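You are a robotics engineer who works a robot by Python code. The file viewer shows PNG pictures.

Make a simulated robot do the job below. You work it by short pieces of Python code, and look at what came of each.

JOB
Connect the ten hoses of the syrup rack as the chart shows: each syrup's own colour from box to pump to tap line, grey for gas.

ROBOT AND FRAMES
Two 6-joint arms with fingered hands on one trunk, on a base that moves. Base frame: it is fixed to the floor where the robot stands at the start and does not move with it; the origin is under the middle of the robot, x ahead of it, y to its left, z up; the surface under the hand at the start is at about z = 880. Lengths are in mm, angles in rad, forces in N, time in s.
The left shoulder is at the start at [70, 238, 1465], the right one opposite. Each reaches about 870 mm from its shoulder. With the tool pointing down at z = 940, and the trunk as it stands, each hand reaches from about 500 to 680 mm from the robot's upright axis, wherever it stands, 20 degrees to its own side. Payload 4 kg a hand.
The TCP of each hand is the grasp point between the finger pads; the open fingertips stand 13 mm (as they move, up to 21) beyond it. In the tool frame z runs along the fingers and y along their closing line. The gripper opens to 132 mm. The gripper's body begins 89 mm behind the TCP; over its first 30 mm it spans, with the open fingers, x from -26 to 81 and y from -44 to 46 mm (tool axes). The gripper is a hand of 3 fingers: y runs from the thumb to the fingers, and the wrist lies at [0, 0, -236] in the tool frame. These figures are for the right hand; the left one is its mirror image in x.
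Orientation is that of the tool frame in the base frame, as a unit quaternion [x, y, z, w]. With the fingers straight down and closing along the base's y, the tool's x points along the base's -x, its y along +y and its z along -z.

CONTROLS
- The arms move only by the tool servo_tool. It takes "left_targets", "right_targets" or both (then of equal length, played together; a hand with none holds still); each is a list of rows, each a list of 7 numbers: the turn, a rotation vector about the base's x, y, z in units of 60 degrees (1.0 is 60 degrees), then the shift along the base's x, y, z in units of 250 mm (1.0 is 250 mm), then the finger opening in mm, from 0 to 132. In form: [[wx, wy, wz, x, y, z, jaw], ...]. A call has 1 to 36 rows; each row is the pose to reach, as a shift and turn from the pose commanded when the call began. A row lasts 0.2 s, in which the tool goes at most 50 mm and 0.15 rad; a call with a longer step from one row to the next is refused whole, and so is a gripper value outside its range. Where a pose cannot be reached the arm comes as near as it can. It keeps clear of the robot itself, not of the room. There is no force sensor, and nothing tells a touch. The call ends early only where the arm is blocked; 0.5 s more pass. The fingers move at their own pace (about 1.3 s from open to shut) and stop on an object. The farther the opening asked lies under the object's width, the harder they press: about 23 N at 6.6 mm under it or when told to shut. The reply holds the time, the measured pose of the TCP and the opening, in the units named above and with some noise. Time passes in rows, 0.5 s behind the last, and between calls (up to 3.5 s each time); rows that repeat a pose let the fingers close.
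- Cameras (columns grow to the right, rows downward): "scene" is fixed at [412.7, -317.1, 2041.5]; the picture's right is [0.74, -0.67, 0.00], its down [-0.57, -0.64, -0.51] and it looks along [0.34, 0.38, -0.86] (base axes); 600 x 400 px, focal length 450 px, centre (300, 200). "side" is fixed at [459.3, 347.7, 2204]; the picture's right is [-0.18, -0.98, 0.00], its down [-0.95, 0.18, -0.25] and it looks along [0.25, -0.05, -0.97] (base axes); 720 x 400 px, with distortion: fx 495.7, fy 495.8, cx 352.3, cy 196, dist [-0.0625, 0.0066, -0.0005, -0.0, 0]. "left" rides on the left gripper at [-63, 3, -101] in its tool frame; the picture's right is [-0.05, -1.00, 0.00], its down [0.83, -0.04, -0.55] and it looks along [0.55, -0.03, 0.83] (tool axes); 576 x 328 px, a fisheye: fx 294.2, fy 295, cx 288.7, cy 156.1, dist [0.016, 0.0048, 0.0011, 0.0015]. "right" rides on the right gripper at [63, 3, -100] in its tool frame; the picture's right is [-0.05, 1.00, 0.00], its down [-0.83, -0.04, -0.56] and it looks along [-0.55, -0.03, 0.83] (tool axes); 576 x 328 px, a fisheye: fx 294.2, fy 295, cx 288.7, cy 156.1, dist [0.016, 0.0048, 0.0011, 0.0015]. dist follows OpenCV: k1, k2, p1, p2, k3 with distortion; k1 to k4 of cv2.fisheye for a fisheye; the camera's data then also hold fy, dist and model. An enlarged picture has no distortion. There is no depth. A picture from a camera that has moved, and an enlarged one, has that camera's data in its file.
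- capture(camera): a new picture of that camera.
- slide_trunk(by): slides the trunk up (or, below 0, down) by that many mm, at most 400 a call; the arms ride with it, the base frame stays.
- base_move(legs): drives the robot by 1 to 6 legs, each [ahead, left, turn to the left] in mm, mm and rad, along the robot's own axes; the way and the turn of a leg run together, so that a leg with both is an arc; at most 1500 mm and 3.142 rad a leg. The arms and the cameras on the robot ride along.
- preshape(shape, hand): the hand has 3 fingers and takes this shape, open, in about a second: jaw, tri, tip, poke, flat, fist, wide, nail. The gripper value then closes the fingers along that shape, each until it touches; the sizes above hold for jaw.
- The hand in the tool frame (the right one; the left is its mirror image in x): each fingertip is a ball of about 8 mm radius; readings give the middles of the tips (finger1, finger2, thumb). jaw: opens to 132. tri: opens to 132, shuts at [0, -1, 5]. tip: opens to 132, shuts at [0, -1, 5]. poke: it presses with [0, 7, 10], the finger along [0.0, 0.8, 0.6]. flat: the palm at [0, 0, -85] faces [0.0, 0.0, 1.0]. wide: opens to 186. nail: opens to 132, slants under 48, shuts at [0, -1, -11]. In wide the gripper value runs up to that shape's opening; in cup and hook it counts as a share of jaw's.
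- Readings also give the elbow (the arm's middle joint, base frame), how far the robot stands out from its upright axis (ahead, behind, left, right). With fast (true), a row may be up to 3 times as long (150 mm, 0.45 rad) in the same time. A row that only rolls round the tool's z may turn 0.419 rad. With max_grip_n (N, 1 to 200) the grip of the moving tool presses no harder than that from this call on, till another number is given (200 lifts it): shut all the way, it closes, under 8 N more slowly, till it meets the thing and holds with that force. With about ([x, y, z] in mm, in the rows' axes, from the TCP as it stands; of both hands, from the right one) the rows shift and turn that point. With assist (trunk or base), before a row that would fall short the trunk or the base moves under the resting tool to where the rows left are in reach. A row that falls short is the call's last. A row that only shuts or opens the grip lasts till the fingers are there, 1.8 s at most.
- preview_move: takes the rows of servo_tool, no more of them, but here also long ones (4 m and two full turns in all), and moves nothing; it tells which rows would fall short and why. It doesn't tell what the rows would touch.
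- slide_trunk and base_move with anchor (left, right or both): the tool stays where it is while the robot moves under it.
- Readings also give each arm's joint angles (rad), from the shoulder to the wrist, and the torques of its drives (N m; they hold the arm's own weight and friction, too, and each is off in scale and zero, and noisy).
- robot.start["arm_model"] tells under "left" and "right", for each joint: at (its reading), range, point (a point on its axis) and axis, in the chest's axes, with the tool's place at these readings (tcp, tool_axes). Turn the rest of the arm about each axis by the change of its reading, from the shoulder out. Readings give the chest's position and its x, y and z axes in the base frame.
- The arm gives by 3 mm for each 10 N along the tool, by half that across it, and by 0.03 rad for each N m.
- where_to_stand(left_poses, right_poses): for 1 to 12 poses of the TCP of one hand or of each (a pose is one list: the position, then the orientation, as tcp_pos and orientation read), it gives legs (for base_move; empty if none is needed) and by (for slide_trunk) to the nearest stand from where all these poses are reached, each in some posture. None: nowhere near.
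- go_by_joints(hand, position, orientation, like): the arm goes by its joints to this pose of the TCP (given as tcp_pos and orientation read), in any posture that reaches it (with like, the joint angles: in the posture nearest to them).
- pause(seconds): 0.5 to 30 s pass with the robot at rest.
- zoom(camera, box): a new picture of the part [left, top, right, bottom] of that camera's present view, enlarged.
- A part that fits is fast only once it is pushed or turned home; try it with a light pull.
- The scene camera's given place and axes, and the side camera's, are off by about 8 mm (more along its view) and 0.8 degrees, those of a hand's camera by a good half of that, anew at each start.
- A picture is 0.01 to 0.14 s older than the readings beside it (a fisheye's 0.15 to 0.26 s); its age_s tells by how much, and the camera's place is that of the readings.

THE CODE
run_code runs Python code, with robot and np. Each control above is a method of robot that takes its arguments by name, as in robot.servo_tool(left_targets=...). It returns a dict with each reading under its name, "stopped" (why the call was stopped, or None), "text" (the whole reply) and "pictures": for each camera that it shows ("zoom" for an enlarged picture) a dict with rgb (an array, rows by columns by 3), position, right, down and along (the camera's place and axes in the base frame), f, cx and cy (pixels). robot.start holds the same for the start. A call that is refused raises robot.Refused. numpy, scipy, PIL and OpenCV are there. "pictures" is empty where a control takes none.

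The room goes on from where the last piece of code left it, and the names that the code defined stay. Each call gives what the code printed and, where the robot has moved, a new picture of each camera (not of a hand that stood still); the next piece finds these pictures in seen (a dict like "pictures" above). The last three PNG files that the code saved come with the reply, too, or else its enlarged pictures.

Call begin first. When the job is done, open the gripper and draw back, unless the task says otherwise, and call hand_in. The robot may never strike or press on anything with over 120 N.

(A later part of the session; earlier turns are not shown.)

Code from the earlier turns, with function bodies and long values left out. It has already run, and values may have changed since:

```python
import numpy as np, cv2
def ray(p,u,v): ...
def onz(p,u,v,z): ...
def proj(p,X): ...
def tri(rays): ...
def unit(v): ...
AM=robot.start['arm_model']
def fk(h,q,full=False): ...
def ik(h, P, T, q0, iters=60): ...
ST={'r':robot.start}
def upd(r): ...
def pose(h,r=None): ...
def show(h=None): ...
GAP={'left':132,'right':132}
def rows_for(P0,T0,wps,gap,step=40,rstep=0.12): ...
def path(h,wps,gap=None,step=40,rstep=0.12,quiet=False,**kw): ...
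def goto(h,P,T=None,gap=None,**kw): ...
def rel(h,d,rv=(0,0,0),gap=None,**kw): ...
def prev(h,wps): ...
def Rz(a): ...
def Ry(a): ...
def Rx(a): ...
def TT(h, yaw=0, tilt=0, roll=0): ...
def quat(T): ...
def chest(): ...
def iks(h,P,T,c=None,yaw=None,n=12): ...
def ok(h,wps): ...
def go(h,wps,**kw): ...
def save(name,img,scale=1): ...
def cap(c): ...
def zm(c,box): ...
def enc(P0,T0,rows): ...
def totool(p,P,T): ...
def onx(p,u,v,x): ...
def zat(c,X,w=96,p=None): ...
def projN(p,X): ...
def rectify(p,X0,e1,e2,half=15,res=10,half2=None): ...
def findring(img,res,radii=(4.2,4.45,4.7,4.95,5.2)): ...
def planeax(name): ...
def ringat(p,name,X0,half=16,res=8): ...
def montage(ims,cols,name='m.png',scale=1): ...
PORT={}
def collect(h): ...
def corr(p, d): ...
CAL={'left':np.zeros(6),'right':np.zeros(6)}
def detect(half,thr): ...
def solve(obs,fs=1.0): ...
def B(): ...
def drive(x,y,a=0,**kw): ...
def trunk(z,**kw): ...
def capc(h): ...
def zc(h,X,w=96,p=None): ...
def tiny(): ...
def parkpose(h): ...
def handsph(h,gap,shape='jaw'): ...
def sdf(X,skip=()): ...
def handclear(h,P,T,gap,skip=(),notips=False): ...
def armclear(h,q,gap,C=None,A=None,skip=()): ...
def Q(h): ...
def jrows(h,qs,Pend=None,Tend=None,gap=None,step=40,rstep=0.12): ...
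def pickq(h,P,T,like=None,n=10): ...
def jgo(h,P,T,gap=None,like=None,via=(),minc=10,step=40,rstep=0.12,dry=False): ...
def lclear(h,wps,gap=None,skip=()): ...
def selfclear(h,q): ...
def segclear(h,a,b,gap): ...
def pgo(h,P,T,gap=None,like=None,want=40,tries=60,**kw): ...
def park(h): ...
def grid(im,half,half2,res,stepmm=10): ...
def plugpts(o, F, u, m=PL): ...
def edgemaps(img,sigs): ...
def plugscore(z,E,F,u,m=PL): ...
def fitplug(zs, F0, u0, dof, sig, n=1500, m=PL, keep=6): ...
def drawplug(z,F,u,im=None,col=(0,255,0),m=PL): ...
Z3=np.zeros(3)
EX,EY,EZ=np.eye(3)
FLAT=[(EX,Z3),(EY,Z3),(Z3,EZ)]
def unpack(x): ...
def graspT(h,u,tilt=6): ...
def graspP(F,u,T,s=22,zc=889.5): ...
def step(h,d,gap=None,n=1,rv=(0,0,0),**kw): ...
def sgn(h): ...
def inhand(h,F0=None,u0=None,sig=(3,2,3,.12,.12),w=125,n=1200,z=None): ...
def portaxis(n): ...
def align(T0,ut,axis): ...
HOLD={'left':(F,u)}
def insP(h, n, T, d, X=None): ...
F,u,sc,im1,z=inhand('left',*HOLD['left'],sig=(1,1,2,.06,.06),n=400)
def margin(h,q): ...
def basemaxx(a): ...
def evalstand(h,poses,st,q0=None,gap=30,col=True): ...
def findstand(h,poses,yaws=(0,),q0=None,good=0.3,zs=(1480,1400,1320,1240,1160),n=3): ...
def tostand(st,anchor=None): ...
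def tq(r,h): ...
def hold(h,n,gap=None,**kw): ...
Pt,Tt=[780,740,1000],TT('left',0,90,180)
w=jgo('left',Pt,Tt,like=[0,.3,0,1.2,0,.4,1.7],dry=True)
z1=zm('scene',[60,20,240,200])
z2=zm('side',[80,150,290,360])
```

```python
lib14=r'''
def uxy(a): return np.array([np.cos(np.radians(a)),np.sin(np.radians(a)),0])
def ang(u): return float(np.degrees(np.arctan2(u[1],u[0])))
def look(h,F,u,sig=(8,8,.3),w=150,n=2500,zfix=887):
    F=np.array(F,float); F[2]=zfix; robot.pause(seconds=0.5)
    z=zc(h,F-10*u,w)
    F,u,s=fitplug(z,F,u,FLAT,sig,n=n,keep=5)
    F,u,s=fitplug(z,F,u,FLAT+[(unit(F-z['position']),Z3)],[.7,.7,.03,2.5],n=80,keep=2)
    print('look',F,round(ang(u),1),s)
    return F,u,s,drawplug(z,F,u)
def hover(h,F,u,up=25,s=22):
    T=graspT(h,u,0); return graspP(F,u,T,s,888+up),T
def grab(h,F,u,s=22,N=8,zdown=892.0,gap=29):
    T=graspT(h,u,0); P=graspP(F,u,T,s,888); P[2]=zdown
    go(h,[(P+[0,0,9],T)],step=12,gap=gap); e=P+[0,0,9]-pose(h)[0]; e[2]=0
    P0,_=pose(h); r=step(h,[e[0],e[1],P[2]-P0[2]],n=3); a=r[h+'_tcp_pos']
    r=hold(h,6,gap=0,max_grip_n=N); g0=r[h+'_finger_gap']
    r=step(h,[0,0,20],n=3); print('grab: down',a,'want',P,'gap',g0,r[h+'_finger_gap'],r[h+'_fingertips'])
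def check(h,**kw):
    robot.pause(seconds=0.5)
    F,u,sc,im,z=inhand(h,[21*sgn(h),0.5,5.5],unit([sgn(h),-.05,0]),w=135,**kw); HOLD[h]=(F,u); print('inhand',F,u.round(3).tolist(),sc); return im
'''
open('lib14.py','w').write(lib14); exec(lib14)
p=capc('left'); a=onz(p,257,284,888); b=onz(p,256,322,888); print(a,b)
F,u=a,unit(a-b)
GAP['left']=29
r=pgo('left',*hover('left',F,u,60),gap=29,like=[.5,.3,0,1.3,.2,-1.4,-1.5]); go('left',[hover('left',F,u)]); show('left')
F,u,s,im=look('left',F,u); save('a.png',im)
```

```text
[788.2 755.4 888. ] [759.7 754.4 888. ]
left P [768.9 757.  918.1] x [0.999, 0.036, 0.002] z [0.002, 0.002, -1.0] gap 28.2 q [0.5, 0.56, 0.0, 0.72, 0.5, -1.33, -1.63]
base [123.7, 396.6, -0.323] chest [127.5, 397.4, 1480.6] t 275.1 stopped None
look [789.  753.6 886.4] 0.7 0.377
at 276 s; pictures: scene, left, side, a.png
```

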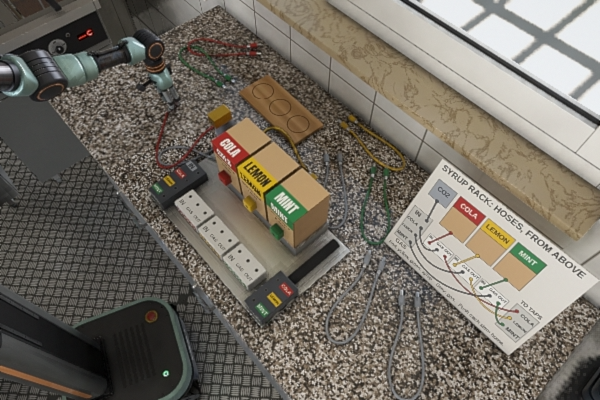

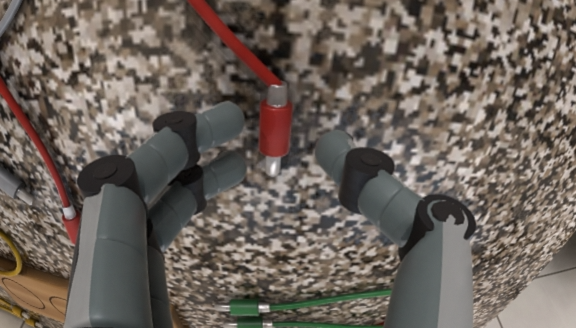

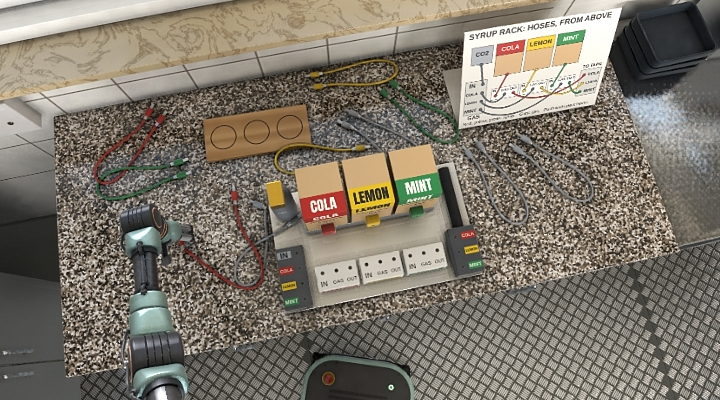

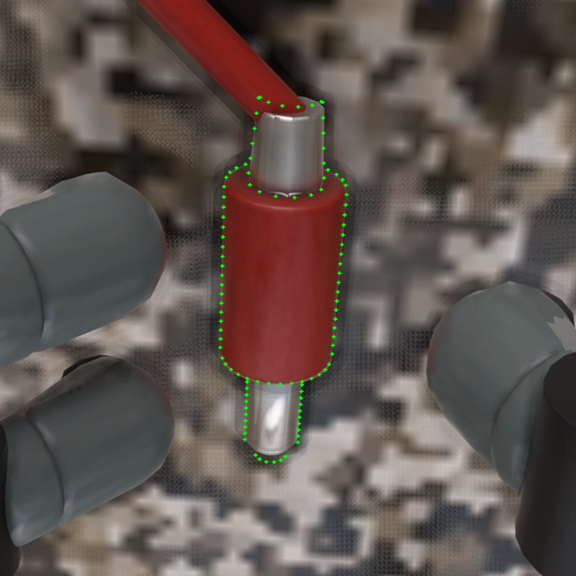

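```python
grab('left',F,u,N=12); im0=check('left')
def st(h): r=ST['r']; print('  t',r['clock'],'gap',r[h+'_finger_gap'],r[h+'_fingertips'])
go('left',[([760,740,1020],TT('left',0,20))],step=25); st('left')
r=jgo('left',[760,720,1230],TT('left',0,85),like=[.3,.3,0,1.6,0,-.4,-1.5],rstep=.1,step=30); show('left'); st('left')
im1=check('left'); 
z1=zm('scene',[20,0,260,200])
montage([im0,im1,z1['rgb']],3,scale=.8)
```

```text
grab: down [766.9, 751.7, 895.5] want [767.  753.3 892. ] gap 10.2 9.8 [[-12.4, 12.0, 5.0], [12.6, 13.0, 5.0], [-0.3, -14.3, 3.7]]
inhand [23.  -1.2  8.6] [0.997, -0.073, 0.034] 0.325
  t 281.9 gap 9.7 [[-11.6, 11.3, 4.1], [12.6, 13.0, 5.0], [-0.3, -14.3, 3.7]]
Traceback (most recent call last):
  File "code44", line 5, in <module>
    r=jgo('left',[760,720,1230],TT('left',0,85),like=[.3,.3,0,1.6,0,-.4,-1.5],rstep=.1,step=30); show('left'); st('left')
RuntimeError: no IK
at 282 s; pictures: scene, left, side, 407_zoom.png
```

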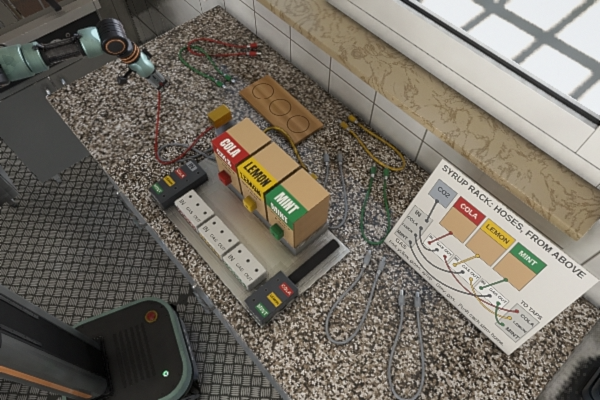

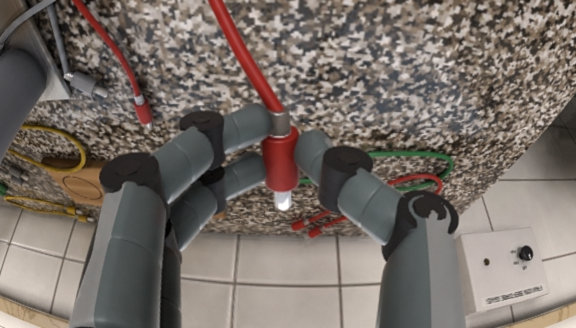

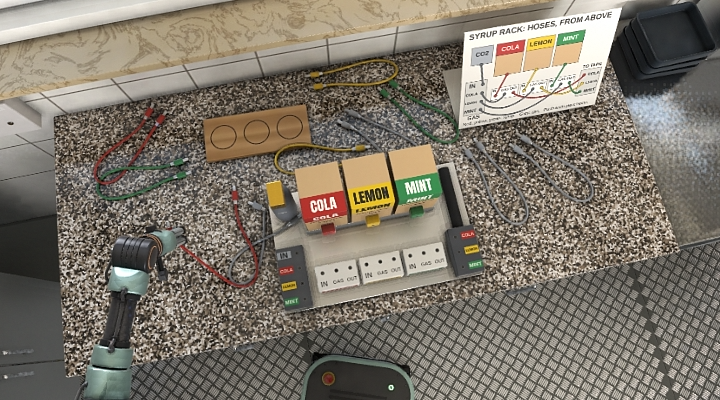

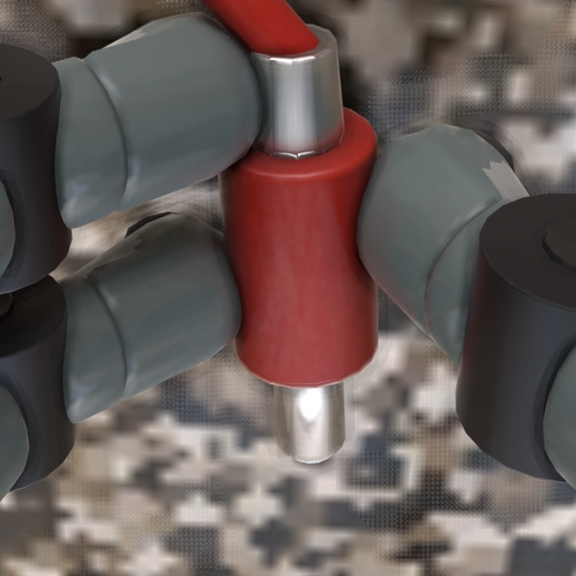

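```python
T=TT('left',0,0)
go('left',[([720,740,930],T),([720,740,896],T)],step=20); st('left')
hold('left',3,gap=30); step('left',[0,0,45],n=3)
upd(robot.preshape(shape='nail',hand='left')); hold('left',3,gap=28); st('left')
F,u,s,im=look('left',[742,740,887],uxy(-4),sig=(4,4,.2),n=800)
T=graspT('left',u,0); P=F-20*u; P[2]=888-11+1
go('left',[(P+[0,0,9],T)],step=12); 
for i in range(4):
    r=step('left',[0,0,-3]); print(r['left_tcp_pos'],tq(r,'left'),r['left_fingertips'])
P,T=pose('left'); z=zc('left',P+T@[10,0,-11],150)
montage([im,z['rgb']],2)
```

```text
t 283.8 gap 9.8 [[-11.6, 11.3, 4.1], [12.6, 13.0, 5.0], [-0.3, -14.3, 3.7]]
  t 289.8 gap 29.7 [[-12.2, 22.4, -10.7], [12.0, 21.3, -10.9], [0.5, -23.2, -11.3]]
look [739.9 744.5 885.6] 1.2 0.406
[720.1, 744.6, 883.2] [10.3, 8.9, -0.2, 4.7, -0.0, -0.0, -0.1] [[-12.2, 22.4, -10.7], [12.0, 21.3, -10.9], [0.5, -23.2, -11.3]]
[719.8, 745.0, 881.0] [10.4, 8.8, 0.5, 4.4, -0.0, 0.1, 0.0] [[-12.2, 22.4, -10.7], [12.0, 21.3, -10.9], [0.5, -23.2, -11.3]]
[720.0, 744.5, 876.8] [10.0, 8.5, 0.8, 4.5, -0.1, 0.0, -0.1] [[-12.2, 22.4, -10.7], [12.0, 21.3, -10.9], [0.5, -23.2, -11.3]]
[720.9, 745.4, 877.2] [9.5, 7.8, 0.1, 3.8, -0.1, 0.2, -0.0] [[-12.2, 22.4, -10.7], [12.0, 21.3, -10.9], [0.5, -23.2, -11.3]]
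at 294 s; pictures: scene, left, side, m.png
```

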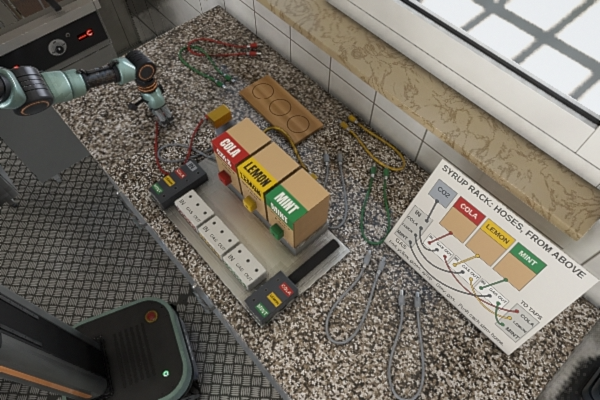

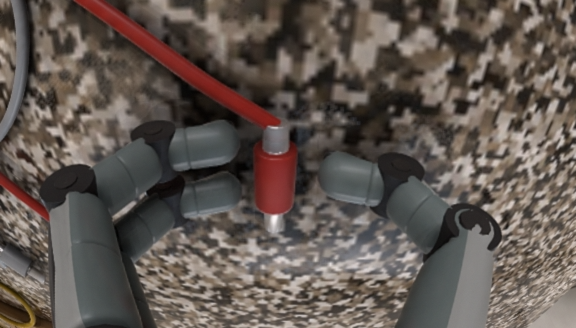

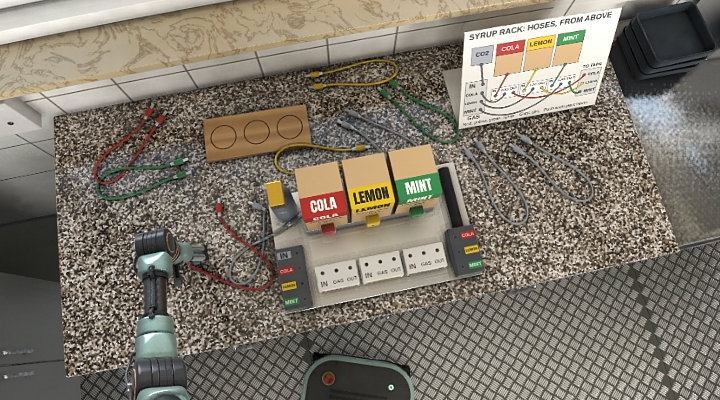

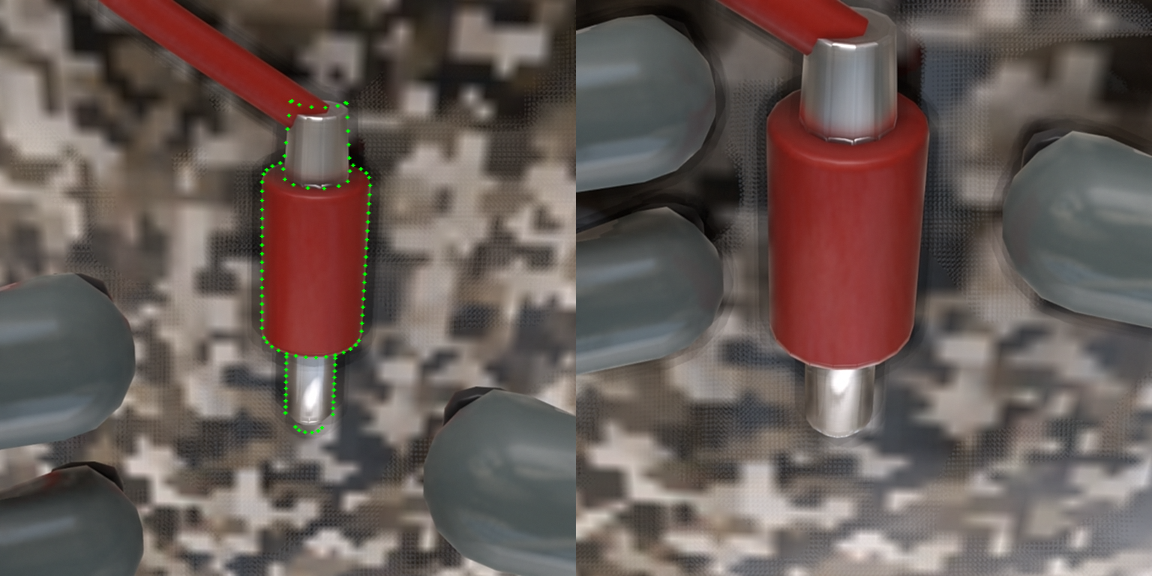

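```python
r=hold('left',6,gap=0,max_grip_n=8); st('left')
r=step('left',[0,0,24],n=3); st('left'); robot.pause(seconds=.5)
F,u,sc,im0,z=inhand('left',[20,0,-10],unit([1,0,0]),w=150,n=600); print(F,u.round(3).tolist(),sc)
r=hold('left',3,gap=0,max_grip_n=23); st('left'); upd(robot.pause(seconds=20)); st('left')
F,u,sc,im1,z=inhand('left',[20,0,-10],unit([1,0,0]),w=150,n=600); print(F,u.round(3).tolist(),sc)
montage([im0,im1],2)
```

```text
t 295.6 gap 12.2 [[-11.7, 11.9, -12.2], [11.8, 13.2, -12.0], [0.2, -15.6, -13.8]]
  t 296.9 gap 10.7 [[-12.1, 12.0, -10.9], [11.6, 12.3, -11.6], [-0.1, -15.7, -12.5]]
[ 20.   -0.1 -10.5] [0.997, -0.066, 0.041] 0.35
  t 298.1 gap 9.8 [[-12.2, 11.1, -12.0], [11.6, 12.3, -11.6], [-0.2, -14.7, -12.3]]
  t 318.1 gap 9.3 [[-11.4, 9.9, -11.4], [11.6, 12.3, -11.6], [-0.2, -14.7, -12.3]]
[ 20.2   0.3 -11. ] [0.994, -0.086, 0.062] 0.308
at 318 s; pictures: scene, left, side, m.png
```

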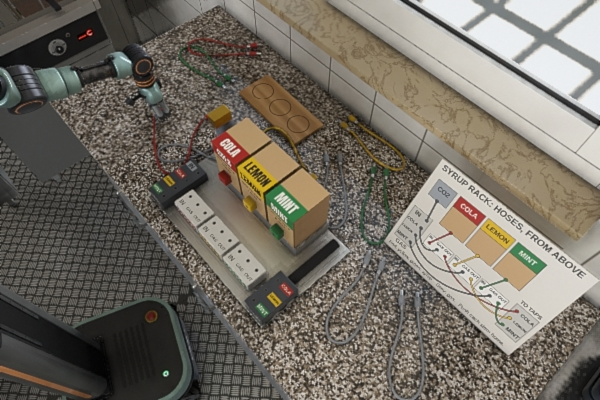

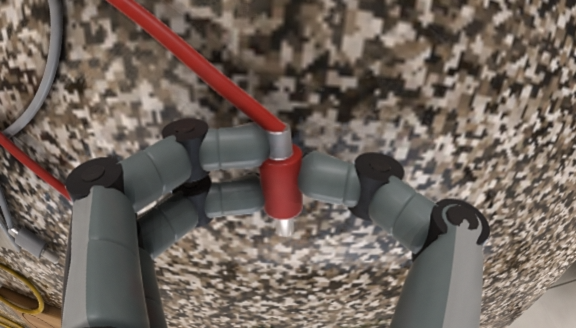

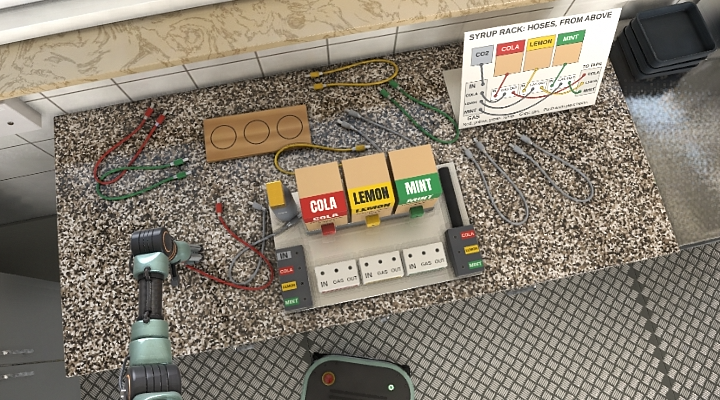

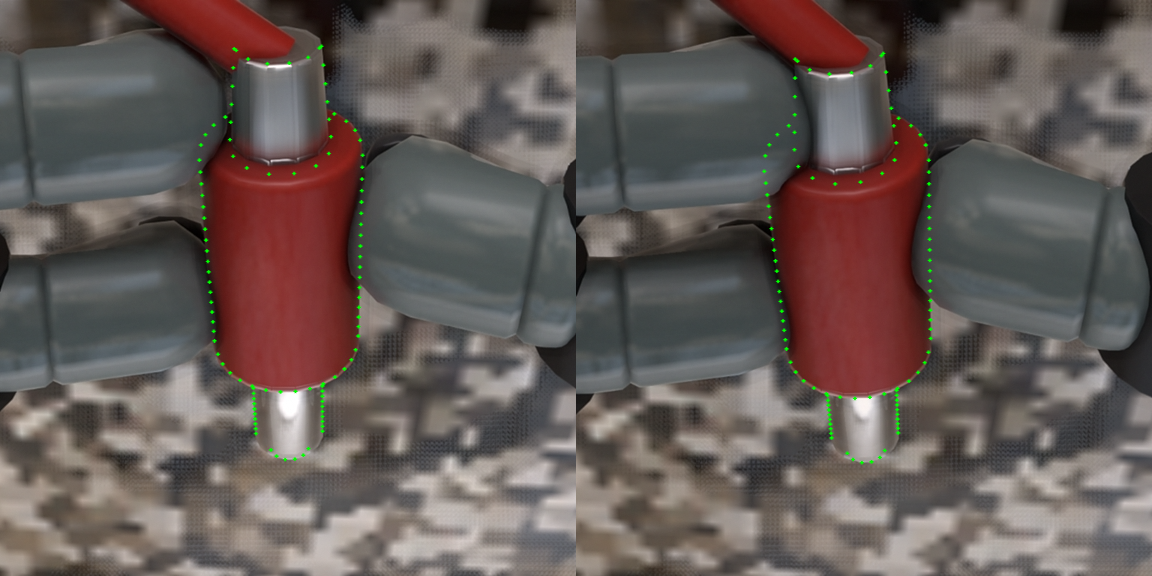

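```python
HOLD['left']=(F,u); hold('left',1,gap=0,max_grip_n=15)
go('left',[([740,740,1000],TT('left',0,20))],step=25); st('left')
drive(60,400,0,anchor='left'); drive(60,400,0,anchor='left'); st('left')
ims=[]
r=jgo('left',[780,740,1250],TT('left',0,80),like=[.3,.3,0,1.6,0,-.4,-1.5],rstep=.1,step=30); show('left'); st('left')
ims.append(zm('scene',[20,0,260,200])['rgb'])
for ro in (-60,-120,-180):
    go('left',[([780,740,1250],TT('left',0,80,ro))],rstep=.12); st('left'); ims.append(zm('scene',[20,0,260,200])['rgb'])
show('left'); montage(ims,2)
```

```text
t 320.1 gap 8.5 [[-11.8, 10.8, -10.7], [11.6, 12.3, -11.6], [0.1, -15.4, -11.6]]
base [58.2, 401.2, 0.006] None
base [59.2, 400.8, 0.007] None
  t 325.7 gap 8.5 [[-11.8, 10.8, -10.7], [11.6, 12.3, -11.6], [0.1, -15.4, -11.6]]
left P [ 779.2  737.5 1248.5] x [0.175, 0.002, 0.985] z [0.985, -0.006, -0.175] gap 8.1 q [0.28, 0.32, 0.0, 1.69, 0.28, -0.56, -1.52]
base [59.2, 400.8, 0.007] chest [64.4, 400.1, 1481.0] t 328.9 stopped None
  t 328.9 gap 8.1 [[-12.1, 10.3, -11.4], [11.6, 12.3, -11.6], [0.1, -15.4, -11.6]]
  t 332.1 gap 8.1 [[-12.3, 10.4, -11.4], [11.6, 12.3, -11.6], [0.1, -15.4, -11.6]]
  t 335.6 gap 8.5 [[-12.3, 10.4, -11.4], [11.6, 12.3, -11.6], [0.1, -15.4, -11.6]]
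  t 338.8 gap 8.1 [[-11.6, 11.0, -10.2], [11.6, 12.3, -11.6], [0.1, -15.4, -11.6]]
left P [ 779.8  740.3 1250.9] x [-0.175, 0.003, -0.985] z [0.985, -0.003, -0.175] gap 8.1 q [0.28, 0.32, 0.0, 1.69, 0.28, -0.57, 1.62]
base [59.2, 400.8, 0.007] chest [64.3, 400.2, 1481.0] t 338.8 stopped None
at 340 s; pictures: scene, right, left, side, m.png
```

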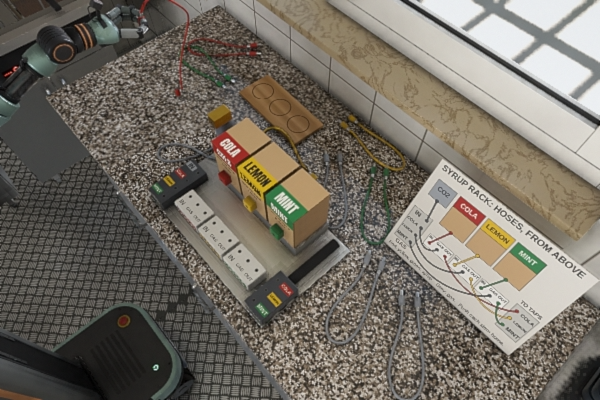

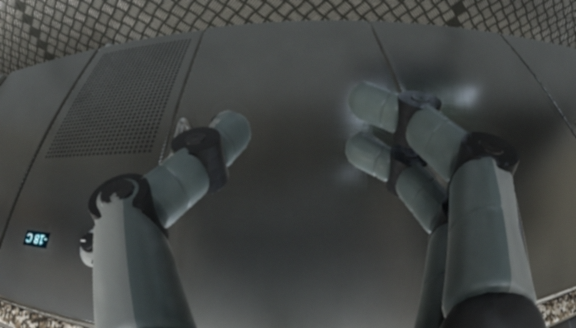

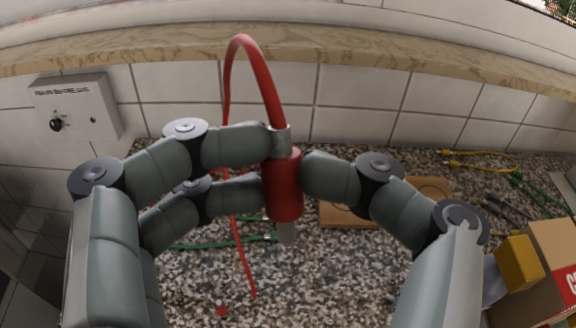

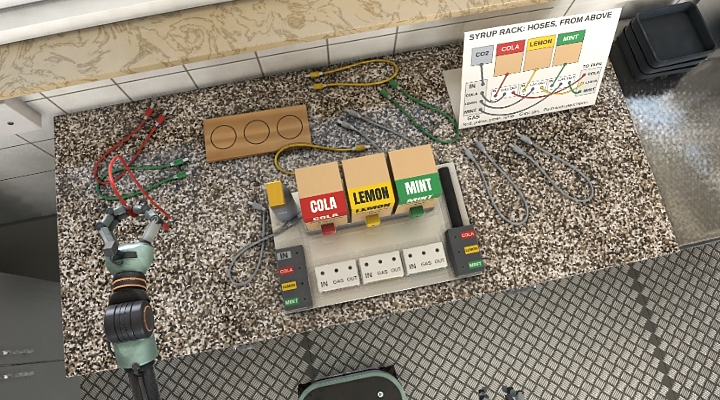

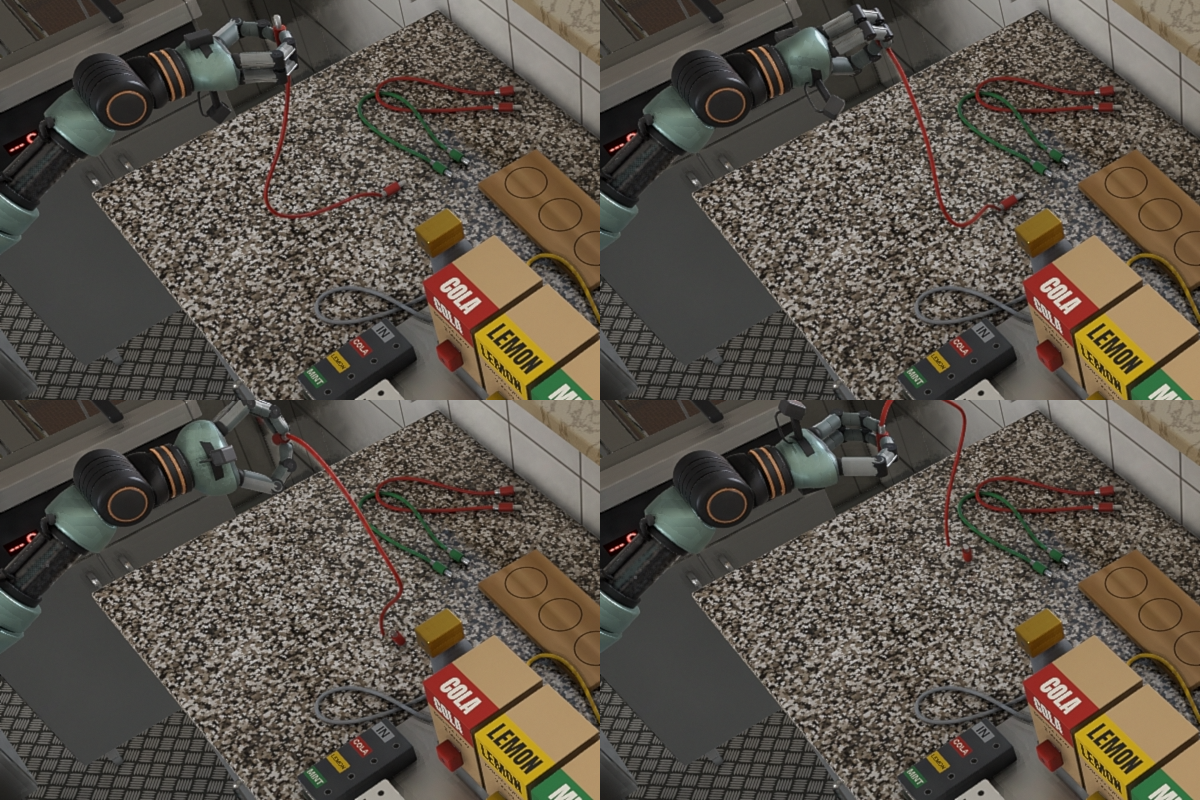

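```python
go('left',[([700,720,1150],TT('left',0,80,180))],step=20); upd(robot.pause(seconds=4)); st('left')
z1=corr(zm('scene',[60,10,260,190]),CAL['scene']); z2=corr(zm('side',[70,130,270,310]),CAL['side'])
p=capc('left'); P,T=pose('left'); ct=totool(p,P,T)
print('nail: fDIP',onx(ct,185,130,-21),'fPIP',onx(ct,97,180,-22),'tDIP',onx(ct,378,168,-9),'tPIP',onx(ct,460,217,-10))
print('jaw: fDIP',onx(ct,197,123,-21),'fPIP',onx(ct,125,170,-22),'tDIP',onx(ct,345,160,-9),'tPIP',onx(ct,425,210,-10))
montage([z1['rgb'],z2['rgb']],1,scale=1.3)
```

```text
t 350.9 gap 6.1 [[-12.0, 4.3, -14.2], [11.6, 12.3, -11.6], [-0.1, -13.5, -12.6]]
nail: fDIP [-21.   30.6 -22.1] fPIP [-22.   46.1 -50.3] tDIP [ -9.  -32.5 -21.4] tPIP [-10.  -52.2 -46.7]
jaw: fDIP [-21.   27.9 -17.2] fPIP [-22.   40.  -45.5] tDIP [ -9.  -21.6 -17.3] tPIP [-10.  -41.3 -43.3]
at 351 s; pictures: scene, left, side, m.png
```

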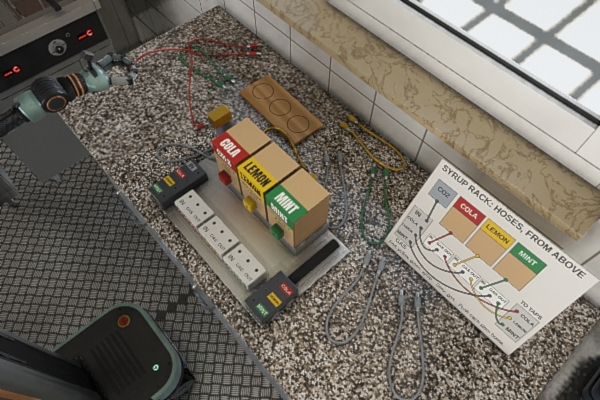

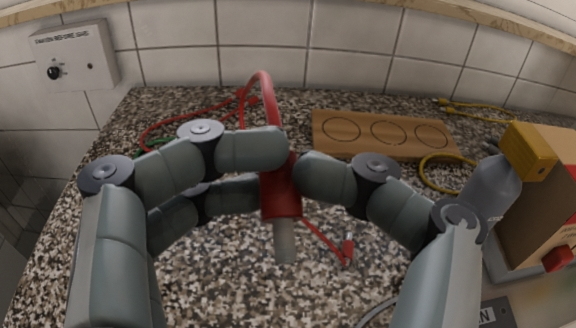

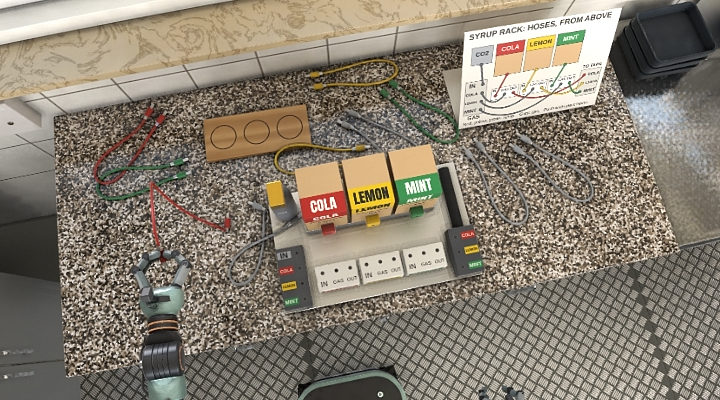

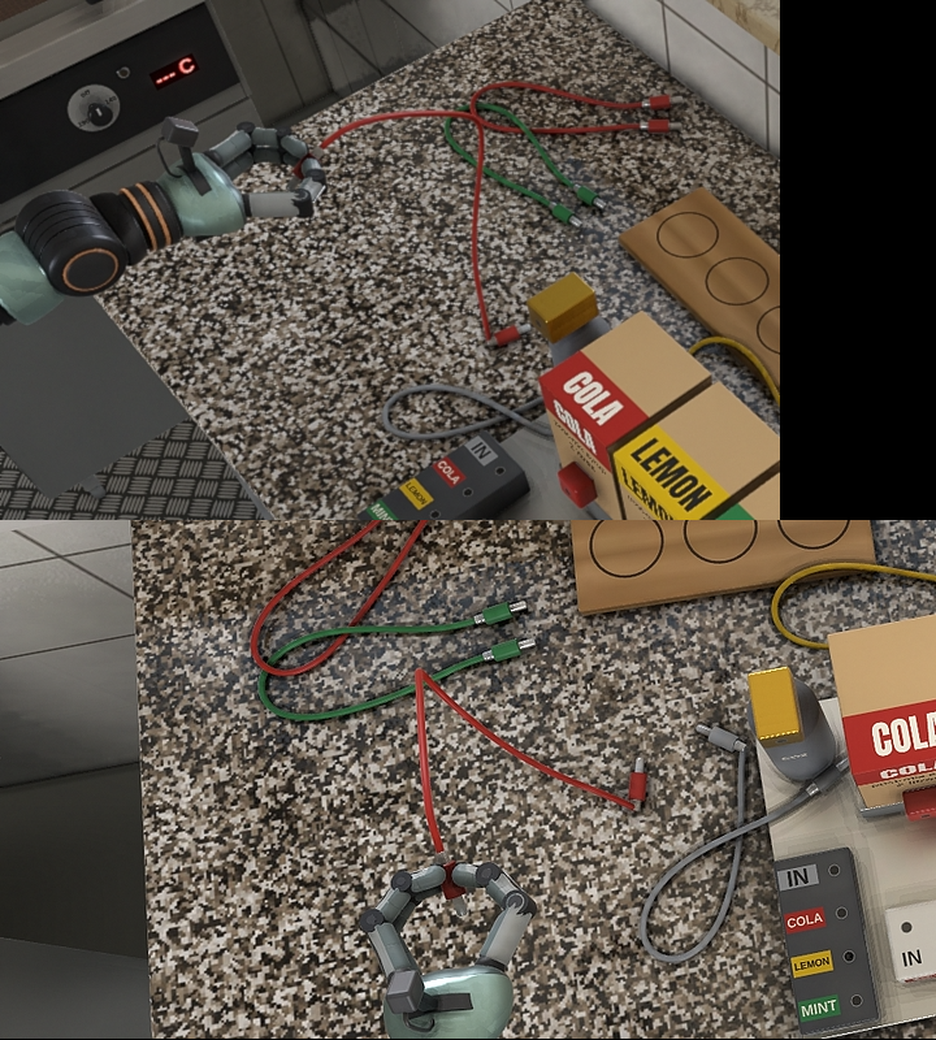

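```python
jgo('left',[680,760,945],TT('left',0,65,180),like=[-.3,.3,0,1.3,.2,.2,1.6],step=25); st('left')
pA=cap('left'); sA=zm('scene',[60,10,260,190])
hold('left',3,gap=40); upd(robot.pause(seconds=1)); st('left')
go('left',[([680,760,1000],TT('left',0,50,180))])
montage([pA['rgb'],sA['rgb']],2)
```

```text
t 353.5 gap 4.2 [[-12.6, 3.4, -13.7], [12.0, 12.0, -9.6], [-0.3, -12.7, -11.9]]
  t 356.5 gap 39.6 [[-11.8, 27.0, -11.1], [11.7, 27.9, -10.8], [0.3, -29.0, -12.1]]
at 358 s; pictures: scene, left, side, m.png
```

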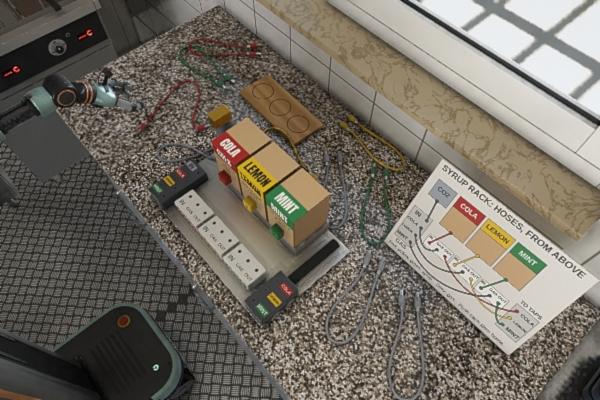

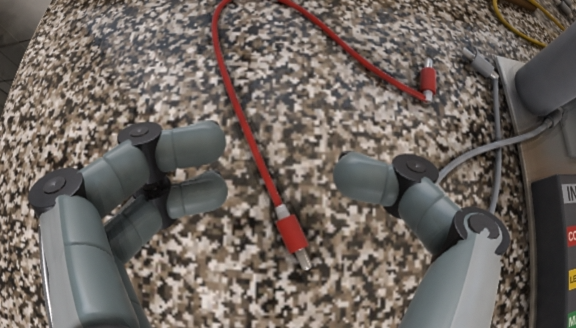

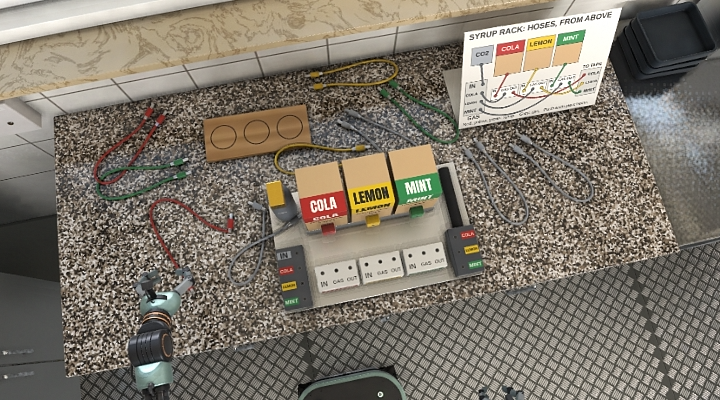

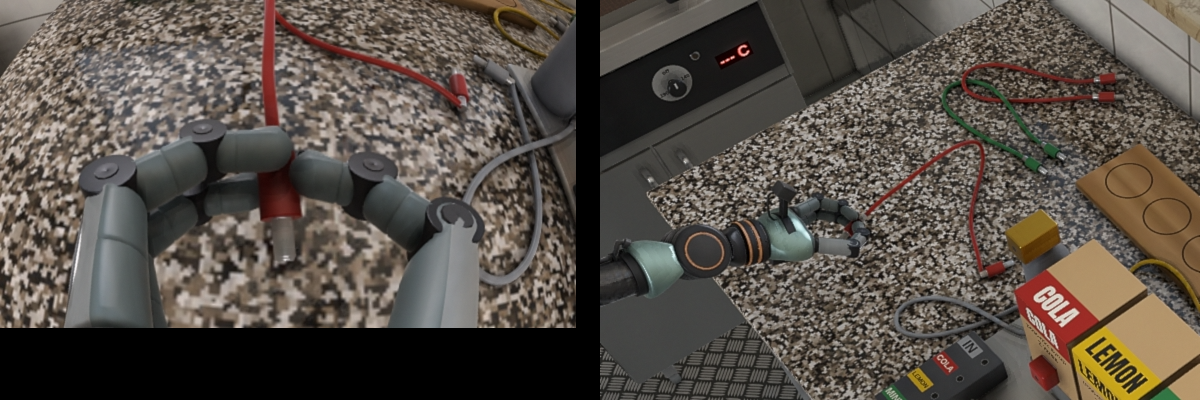

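```python
lib15=r'''
SHAPE={'left':'nail','right':'jaw'}
ZT={'jaw':4.5,'nail':-11.5}
def shape(h,s,gap=28):
    if SHAPE[h]!=s or ST['r'][h+'_shape']!=s:
        upd(robot.preshape(shape=s,hand=h)); SHAPE[h]=s
    if abs(ST['r'][h+'_finger_gap']-gap)>2.5: hold(h,2,gap=gap,max_grip_n=15)
    GAP[h]=gap
def ztouch(h,z0=880): return z0+(877.0 if SHAPE[h]=='nail' else 894.0)-880
def hover(h,F,u,up=25,s=13.3,z0=880,flip=False):
    T=graspT(h,-np.array(u) if flip else u,0); P=np.array(F)-s*np.array(u); P[2]=ztouch(h,z0)+up; return P,T
def grab(h,F,u,s=13.3,N=10,z0=880,press=2.5,flip=False,lift=22):
    P,T=hover(h,F,u,0,s,z0,flip)
    go(h,[(P+[0,0,9],T)],step=12); e=P+[0,0,9]-pose(h)[0]; e[2]=0
    P0,_=pose(h); r=step(h,[e[0],e[1],P[2]-press-P0[2]],n=3); a=r[h+'_tcp_pos']
    r=hold(h,6,gap=0,max_grip_n=N); g0=r[h+'_finger_gap']
    r=step(h,[0,0,lift],n=3); print('grab: down',a,'want',P,'gap',g0,r[h+'_finger_gap'],r[h+'_fingertips'])
def check(h,s=13.3,**kw):
    robot.pause(seconds=0.5)
    F,u,sc,im,z=inhand(h,[s*sgn(h),0,ZT[SHAPE[h]]+.5],unit([sgn(h),0,0]),w=150,**kw); HOLD[h]=(F,u); print('inhand',F,u.round(3).tolist(),sc); return im
def guess(p,front,rear,z=887):
    a=onz(p,*front,z); b=onz(p,*rear,z); return a,unit(a-b)
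QD={'f':[.5,.3,0,1.3,.2,-1.4,-1.5],'b':[.5,.3,0,1.3,.2,-1.4,1.6]}
'''
open('lib15.py','w').write(lib15); exec(lib15)
p=capc('left'); F,u=guess(p,(299,250),(283,212)); print(F,ang(u))
shape('left','nail',28)
pgo('left',*hover('left',F,u,45),like=QD['b']); go('left',[hover('left',F,u)])
F,u,s,im=look('left',F,u,sig=(5,5,.2),n=1200)
grab('left',F,u); im2=check('left',n=500)
montage([im,im2],2,scale=.7)
```

```text
[640.  743.9 887. ] -155.43895492037998
look [639.5 742.9 886.6] -154.1 0.453
grab: down [650.4, 747.8, 886.8] want [651.4 748.7 877. ] gap 1.7 0.0 [[-12.0, 3.1, -11.6], [11.9, 2.3, -12.1], [-0.1, -7.6, -14.3]]
inhand [ 8.8  6.9 -8.7] [0.99, 0.138, -0.008] 0.086
at 368 s; pictures: scene, left, side, m.png
```

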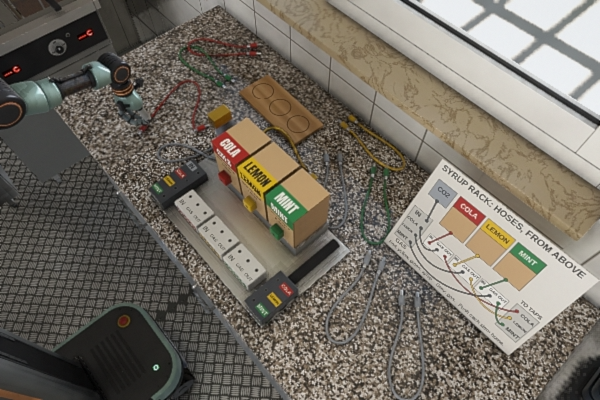

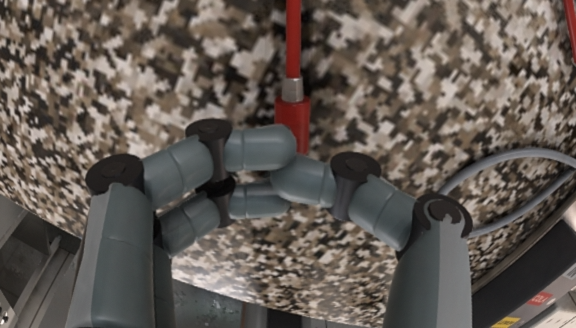

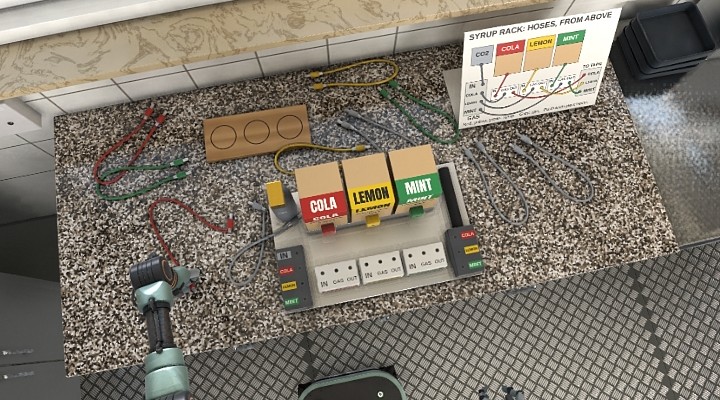

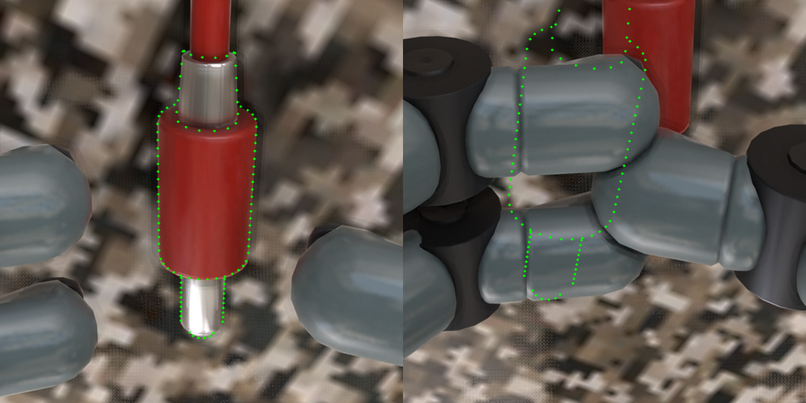

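```python
def notes(r): return [l for l in r['text'].split('\n') if not l.startswith(('left_','right_','chest','robot x','stands','trunk travel','clock'))]
r=hold('left',3,gap=28); show('left')
P,T=hover('left',F,u,0)
r=go('left',[(P+[0,0,9],T)],step=12); print(r['left_tcp_pos'],tq(r,'left'),notes(r))
for i in range(3):
    r=step('left',[0,0,-4],n=1); print(r['left_tcp_pos'],tq(r,'left'),r['stopped'],notes(r))
```

```text
left P [649.7 748.3 910.8] x [-0.901, -0.433, 0.002] z [-0.002, 0.002, -1.0] gap 27.8 q [0.7, 0.18, 0.0, 0.59, 0.13, -1.3, 1.86]
base [59.2, 400.8, 0.007] chest [64.6, 400.2, 1481.3] t 369.6 stopped None
[649.5, 748.9, 886.8] [16.1, 1.2, 0.2, 4.9, 0.0, -0.1, 0.1] ["left joints allow a turn about the tool's z of: [4.712, -1.047]"]
[648.0, 747.5, 883.6] [15.9, 1.8, 0.2, 4.7, 0.1, 0.0, 0.1] None ["left joints allow a turn about the tool's z of: [0.0, 0.0]"]
[648.6, 747.1, 884.7] [16.2, 2.1, -0.3, 4.5, 0.1, 0.1, -0.1] None ['left hand out of reach, approached as far as the arm can: row 1 (row 1: the arm is stretched; short by 4.0 mm and 0.0 rad)', "left joints allow a turn about the tool's z of: [4.712, -1.047]"]
[646.5, 745.5, 880.5] [16.5, 2.4, 0.2, 4.9, 0.0, 0.1, -0.0] None ["left joints allow a turn about the tool's z of: [0.698, 0.0]"]
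at 373 s; pictures: scene, left, side
```

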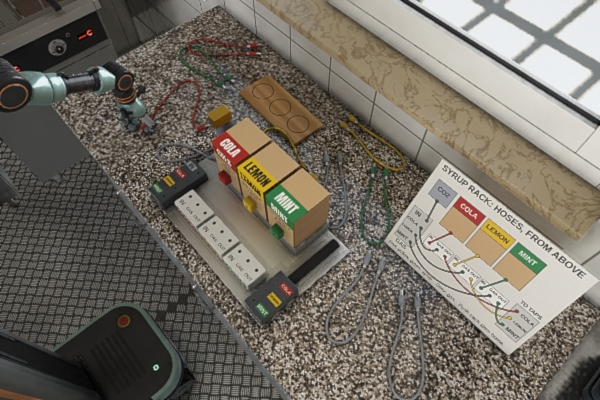

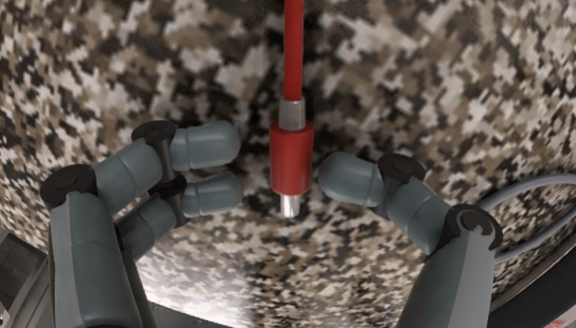

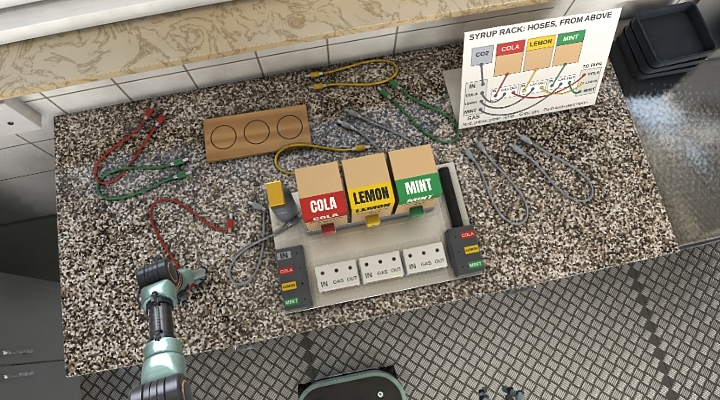

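```python
lib16=r'''
def notes(r): return [l for l in r['text'].split('\n') if not l.startswith(('left_','right_','chest','robot x','stands','trunk travel','clock','left joints allow','right joints allow'))]
def step(h,d,gap=None,n=1,rv=(0,0,0),**kw):
    g=GAP[h] if gap is None else gap; GAP[h]=g
    rows=[list(map(float,np.r_[np.array(rv)/(np.pi/3)*(i/n),np.array(d)/250*(i/n),g])) for i in range(1,n+1)]
    r=upd(robot.servo_tool(**{h+'_targets':rows},**kw))
    if r['stopped'] or notes(r):
        print('STEP:',r['stopped'],notes(r))
        if 'out of reach' in r['text']: raise RuntimeError('out of reach')
    return r
def margin(h,q):
    lo,hi=np.array(AM[h]['range']).T; lo=lo.copy(); hi=hi.copy(); lo[1]=-0.12; lo[3]=0.4; hi[1]=1.45
    m=np.minimum(q-lo,hi-q); m[2]=9
    return min(m.min(),abs(q[5])-0.1)
'''
open('lib16.py','w').write(lib16); exec(lib16)
go('left',[hover('left',F,u)]); trunk(1400,anchor='left')
grab('left',F,u); im2=check('left',n=500)
T=TT('left',180,0)
go('left',[([560,760,905],T),([440,760,900],T),([440,760,880],T)],step=15); st('left')
hold('left',3,gap=50); upd(robot.pause(seconds=2))
go('left',[([440,760,930],T)])
save('a.png',zm('scene',[50,90,170,210])['rgb'])
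```

```text
grab: down [651.9, 749.4, 877.0] want [651.4 748.7 877. ] gap 12.2 11.2 [[-11.6, 12.5, -11.0], [11.8, 11.7, -11.3], [-0.7, -15.6, -11.8]]
inhand [ 14.5  -0.9 -12.3] [1.0, -0.0, -0.004] 0.379
  t 385.5 gap 11.2 [[-11.6, 12.5, -11.0], [11.8, 11.7, -11.3], [-0.7, -15.6, -11.8]]
at 390 s; pictures: scene, right, left, side, a.png
```

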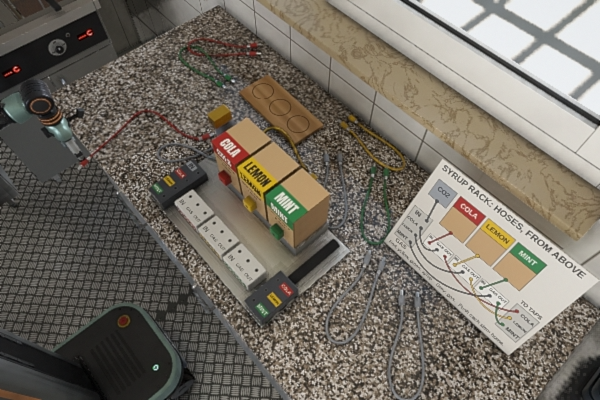

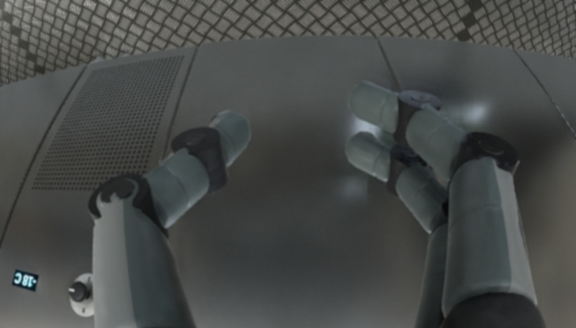

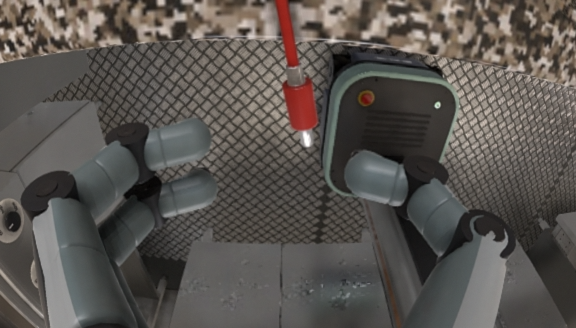

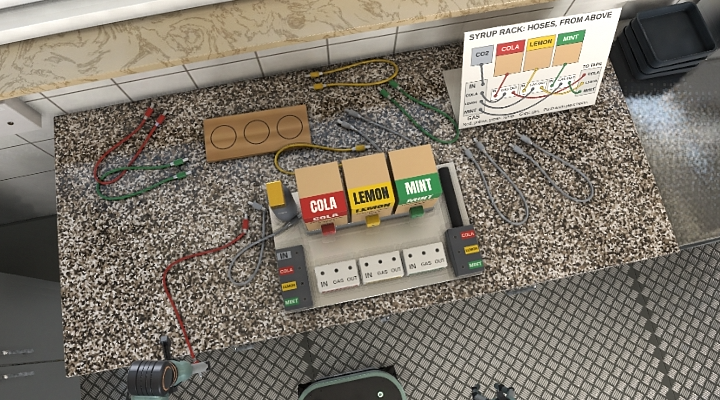

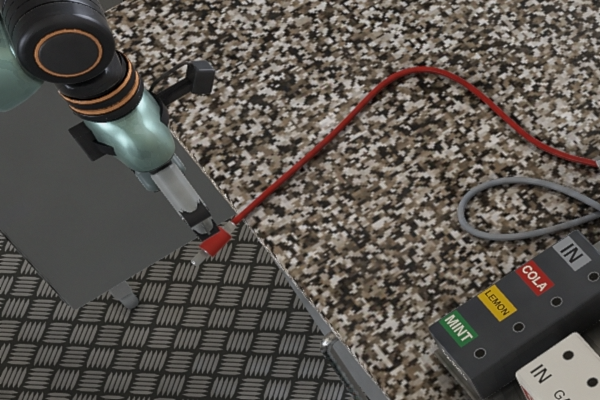

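```python
lib17=r'''
def dofs(u):
    a=unit(np.cross(u,[0.3,0.2,0.9] if abs(u[2])<.7 else [1,0,0])); b=np.cross(u,a)
    return [(EX,Z3),(EY,Z3),(EZ,Z3),(Z3,a),(Z3,b)]
def look3(h,F,u,sig=(6,6,6,.25,.25),w=150,n=5000,extra=()):
    robot.pause(seconds=0.5); F=np.array(F,float); u=unit(u)
    z=zc(h,F-10*u,w); zs=[z]+list(extra)
    F,u,s=fitplug(zs,F,u,dofs(u),sig,n=n,keep=8)
    F,u,s=fitplug(zs,F,u,dofs(u),(1.5,1.5,1.5,.08,.08),n=200,keep=3)
    print('look3',F,u.round(3).tolist(),s)
    return F,u,s,drawplug(z,F,u),z
'''
open('lib17.py','w').write(lib17); exec(lib17)
p=capc('left'); Cc=capc('scene'); zs=corr(zm('scene',[50,90,170,210]),CAL['scene'])
a,ea=tri([ray(p,304,125),ray(zs,204,251)]); b,eb=tri([ray(p,297,86),ray(zs,226,233)]); print(a,ea,b,eb)
d=np.linalg.norm(a-p['position']); print([onz(p,*uv,880) for uv in ((100,45),(288,42),(500,62))])
F,u,s,im,z=look3('left',a,unit(a-b),sig=(7,5,8,.25,.25))
save('a.png',im)
```

```text
[426.3 750.4 881.1] [1.72, 1.72] [451.1 755.7 882.4] [0.78, 0.78]
[array([475.9, 869.5, 880. ]), array([474.9, 761.4, 880. ]), array([480.8, 632.6, 880. ])]
look3 [427.1 748.6 874.6] [-0.956, -0.232, -0.177] 0.418
at 391 s; pictures: scene, side, a.png
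```

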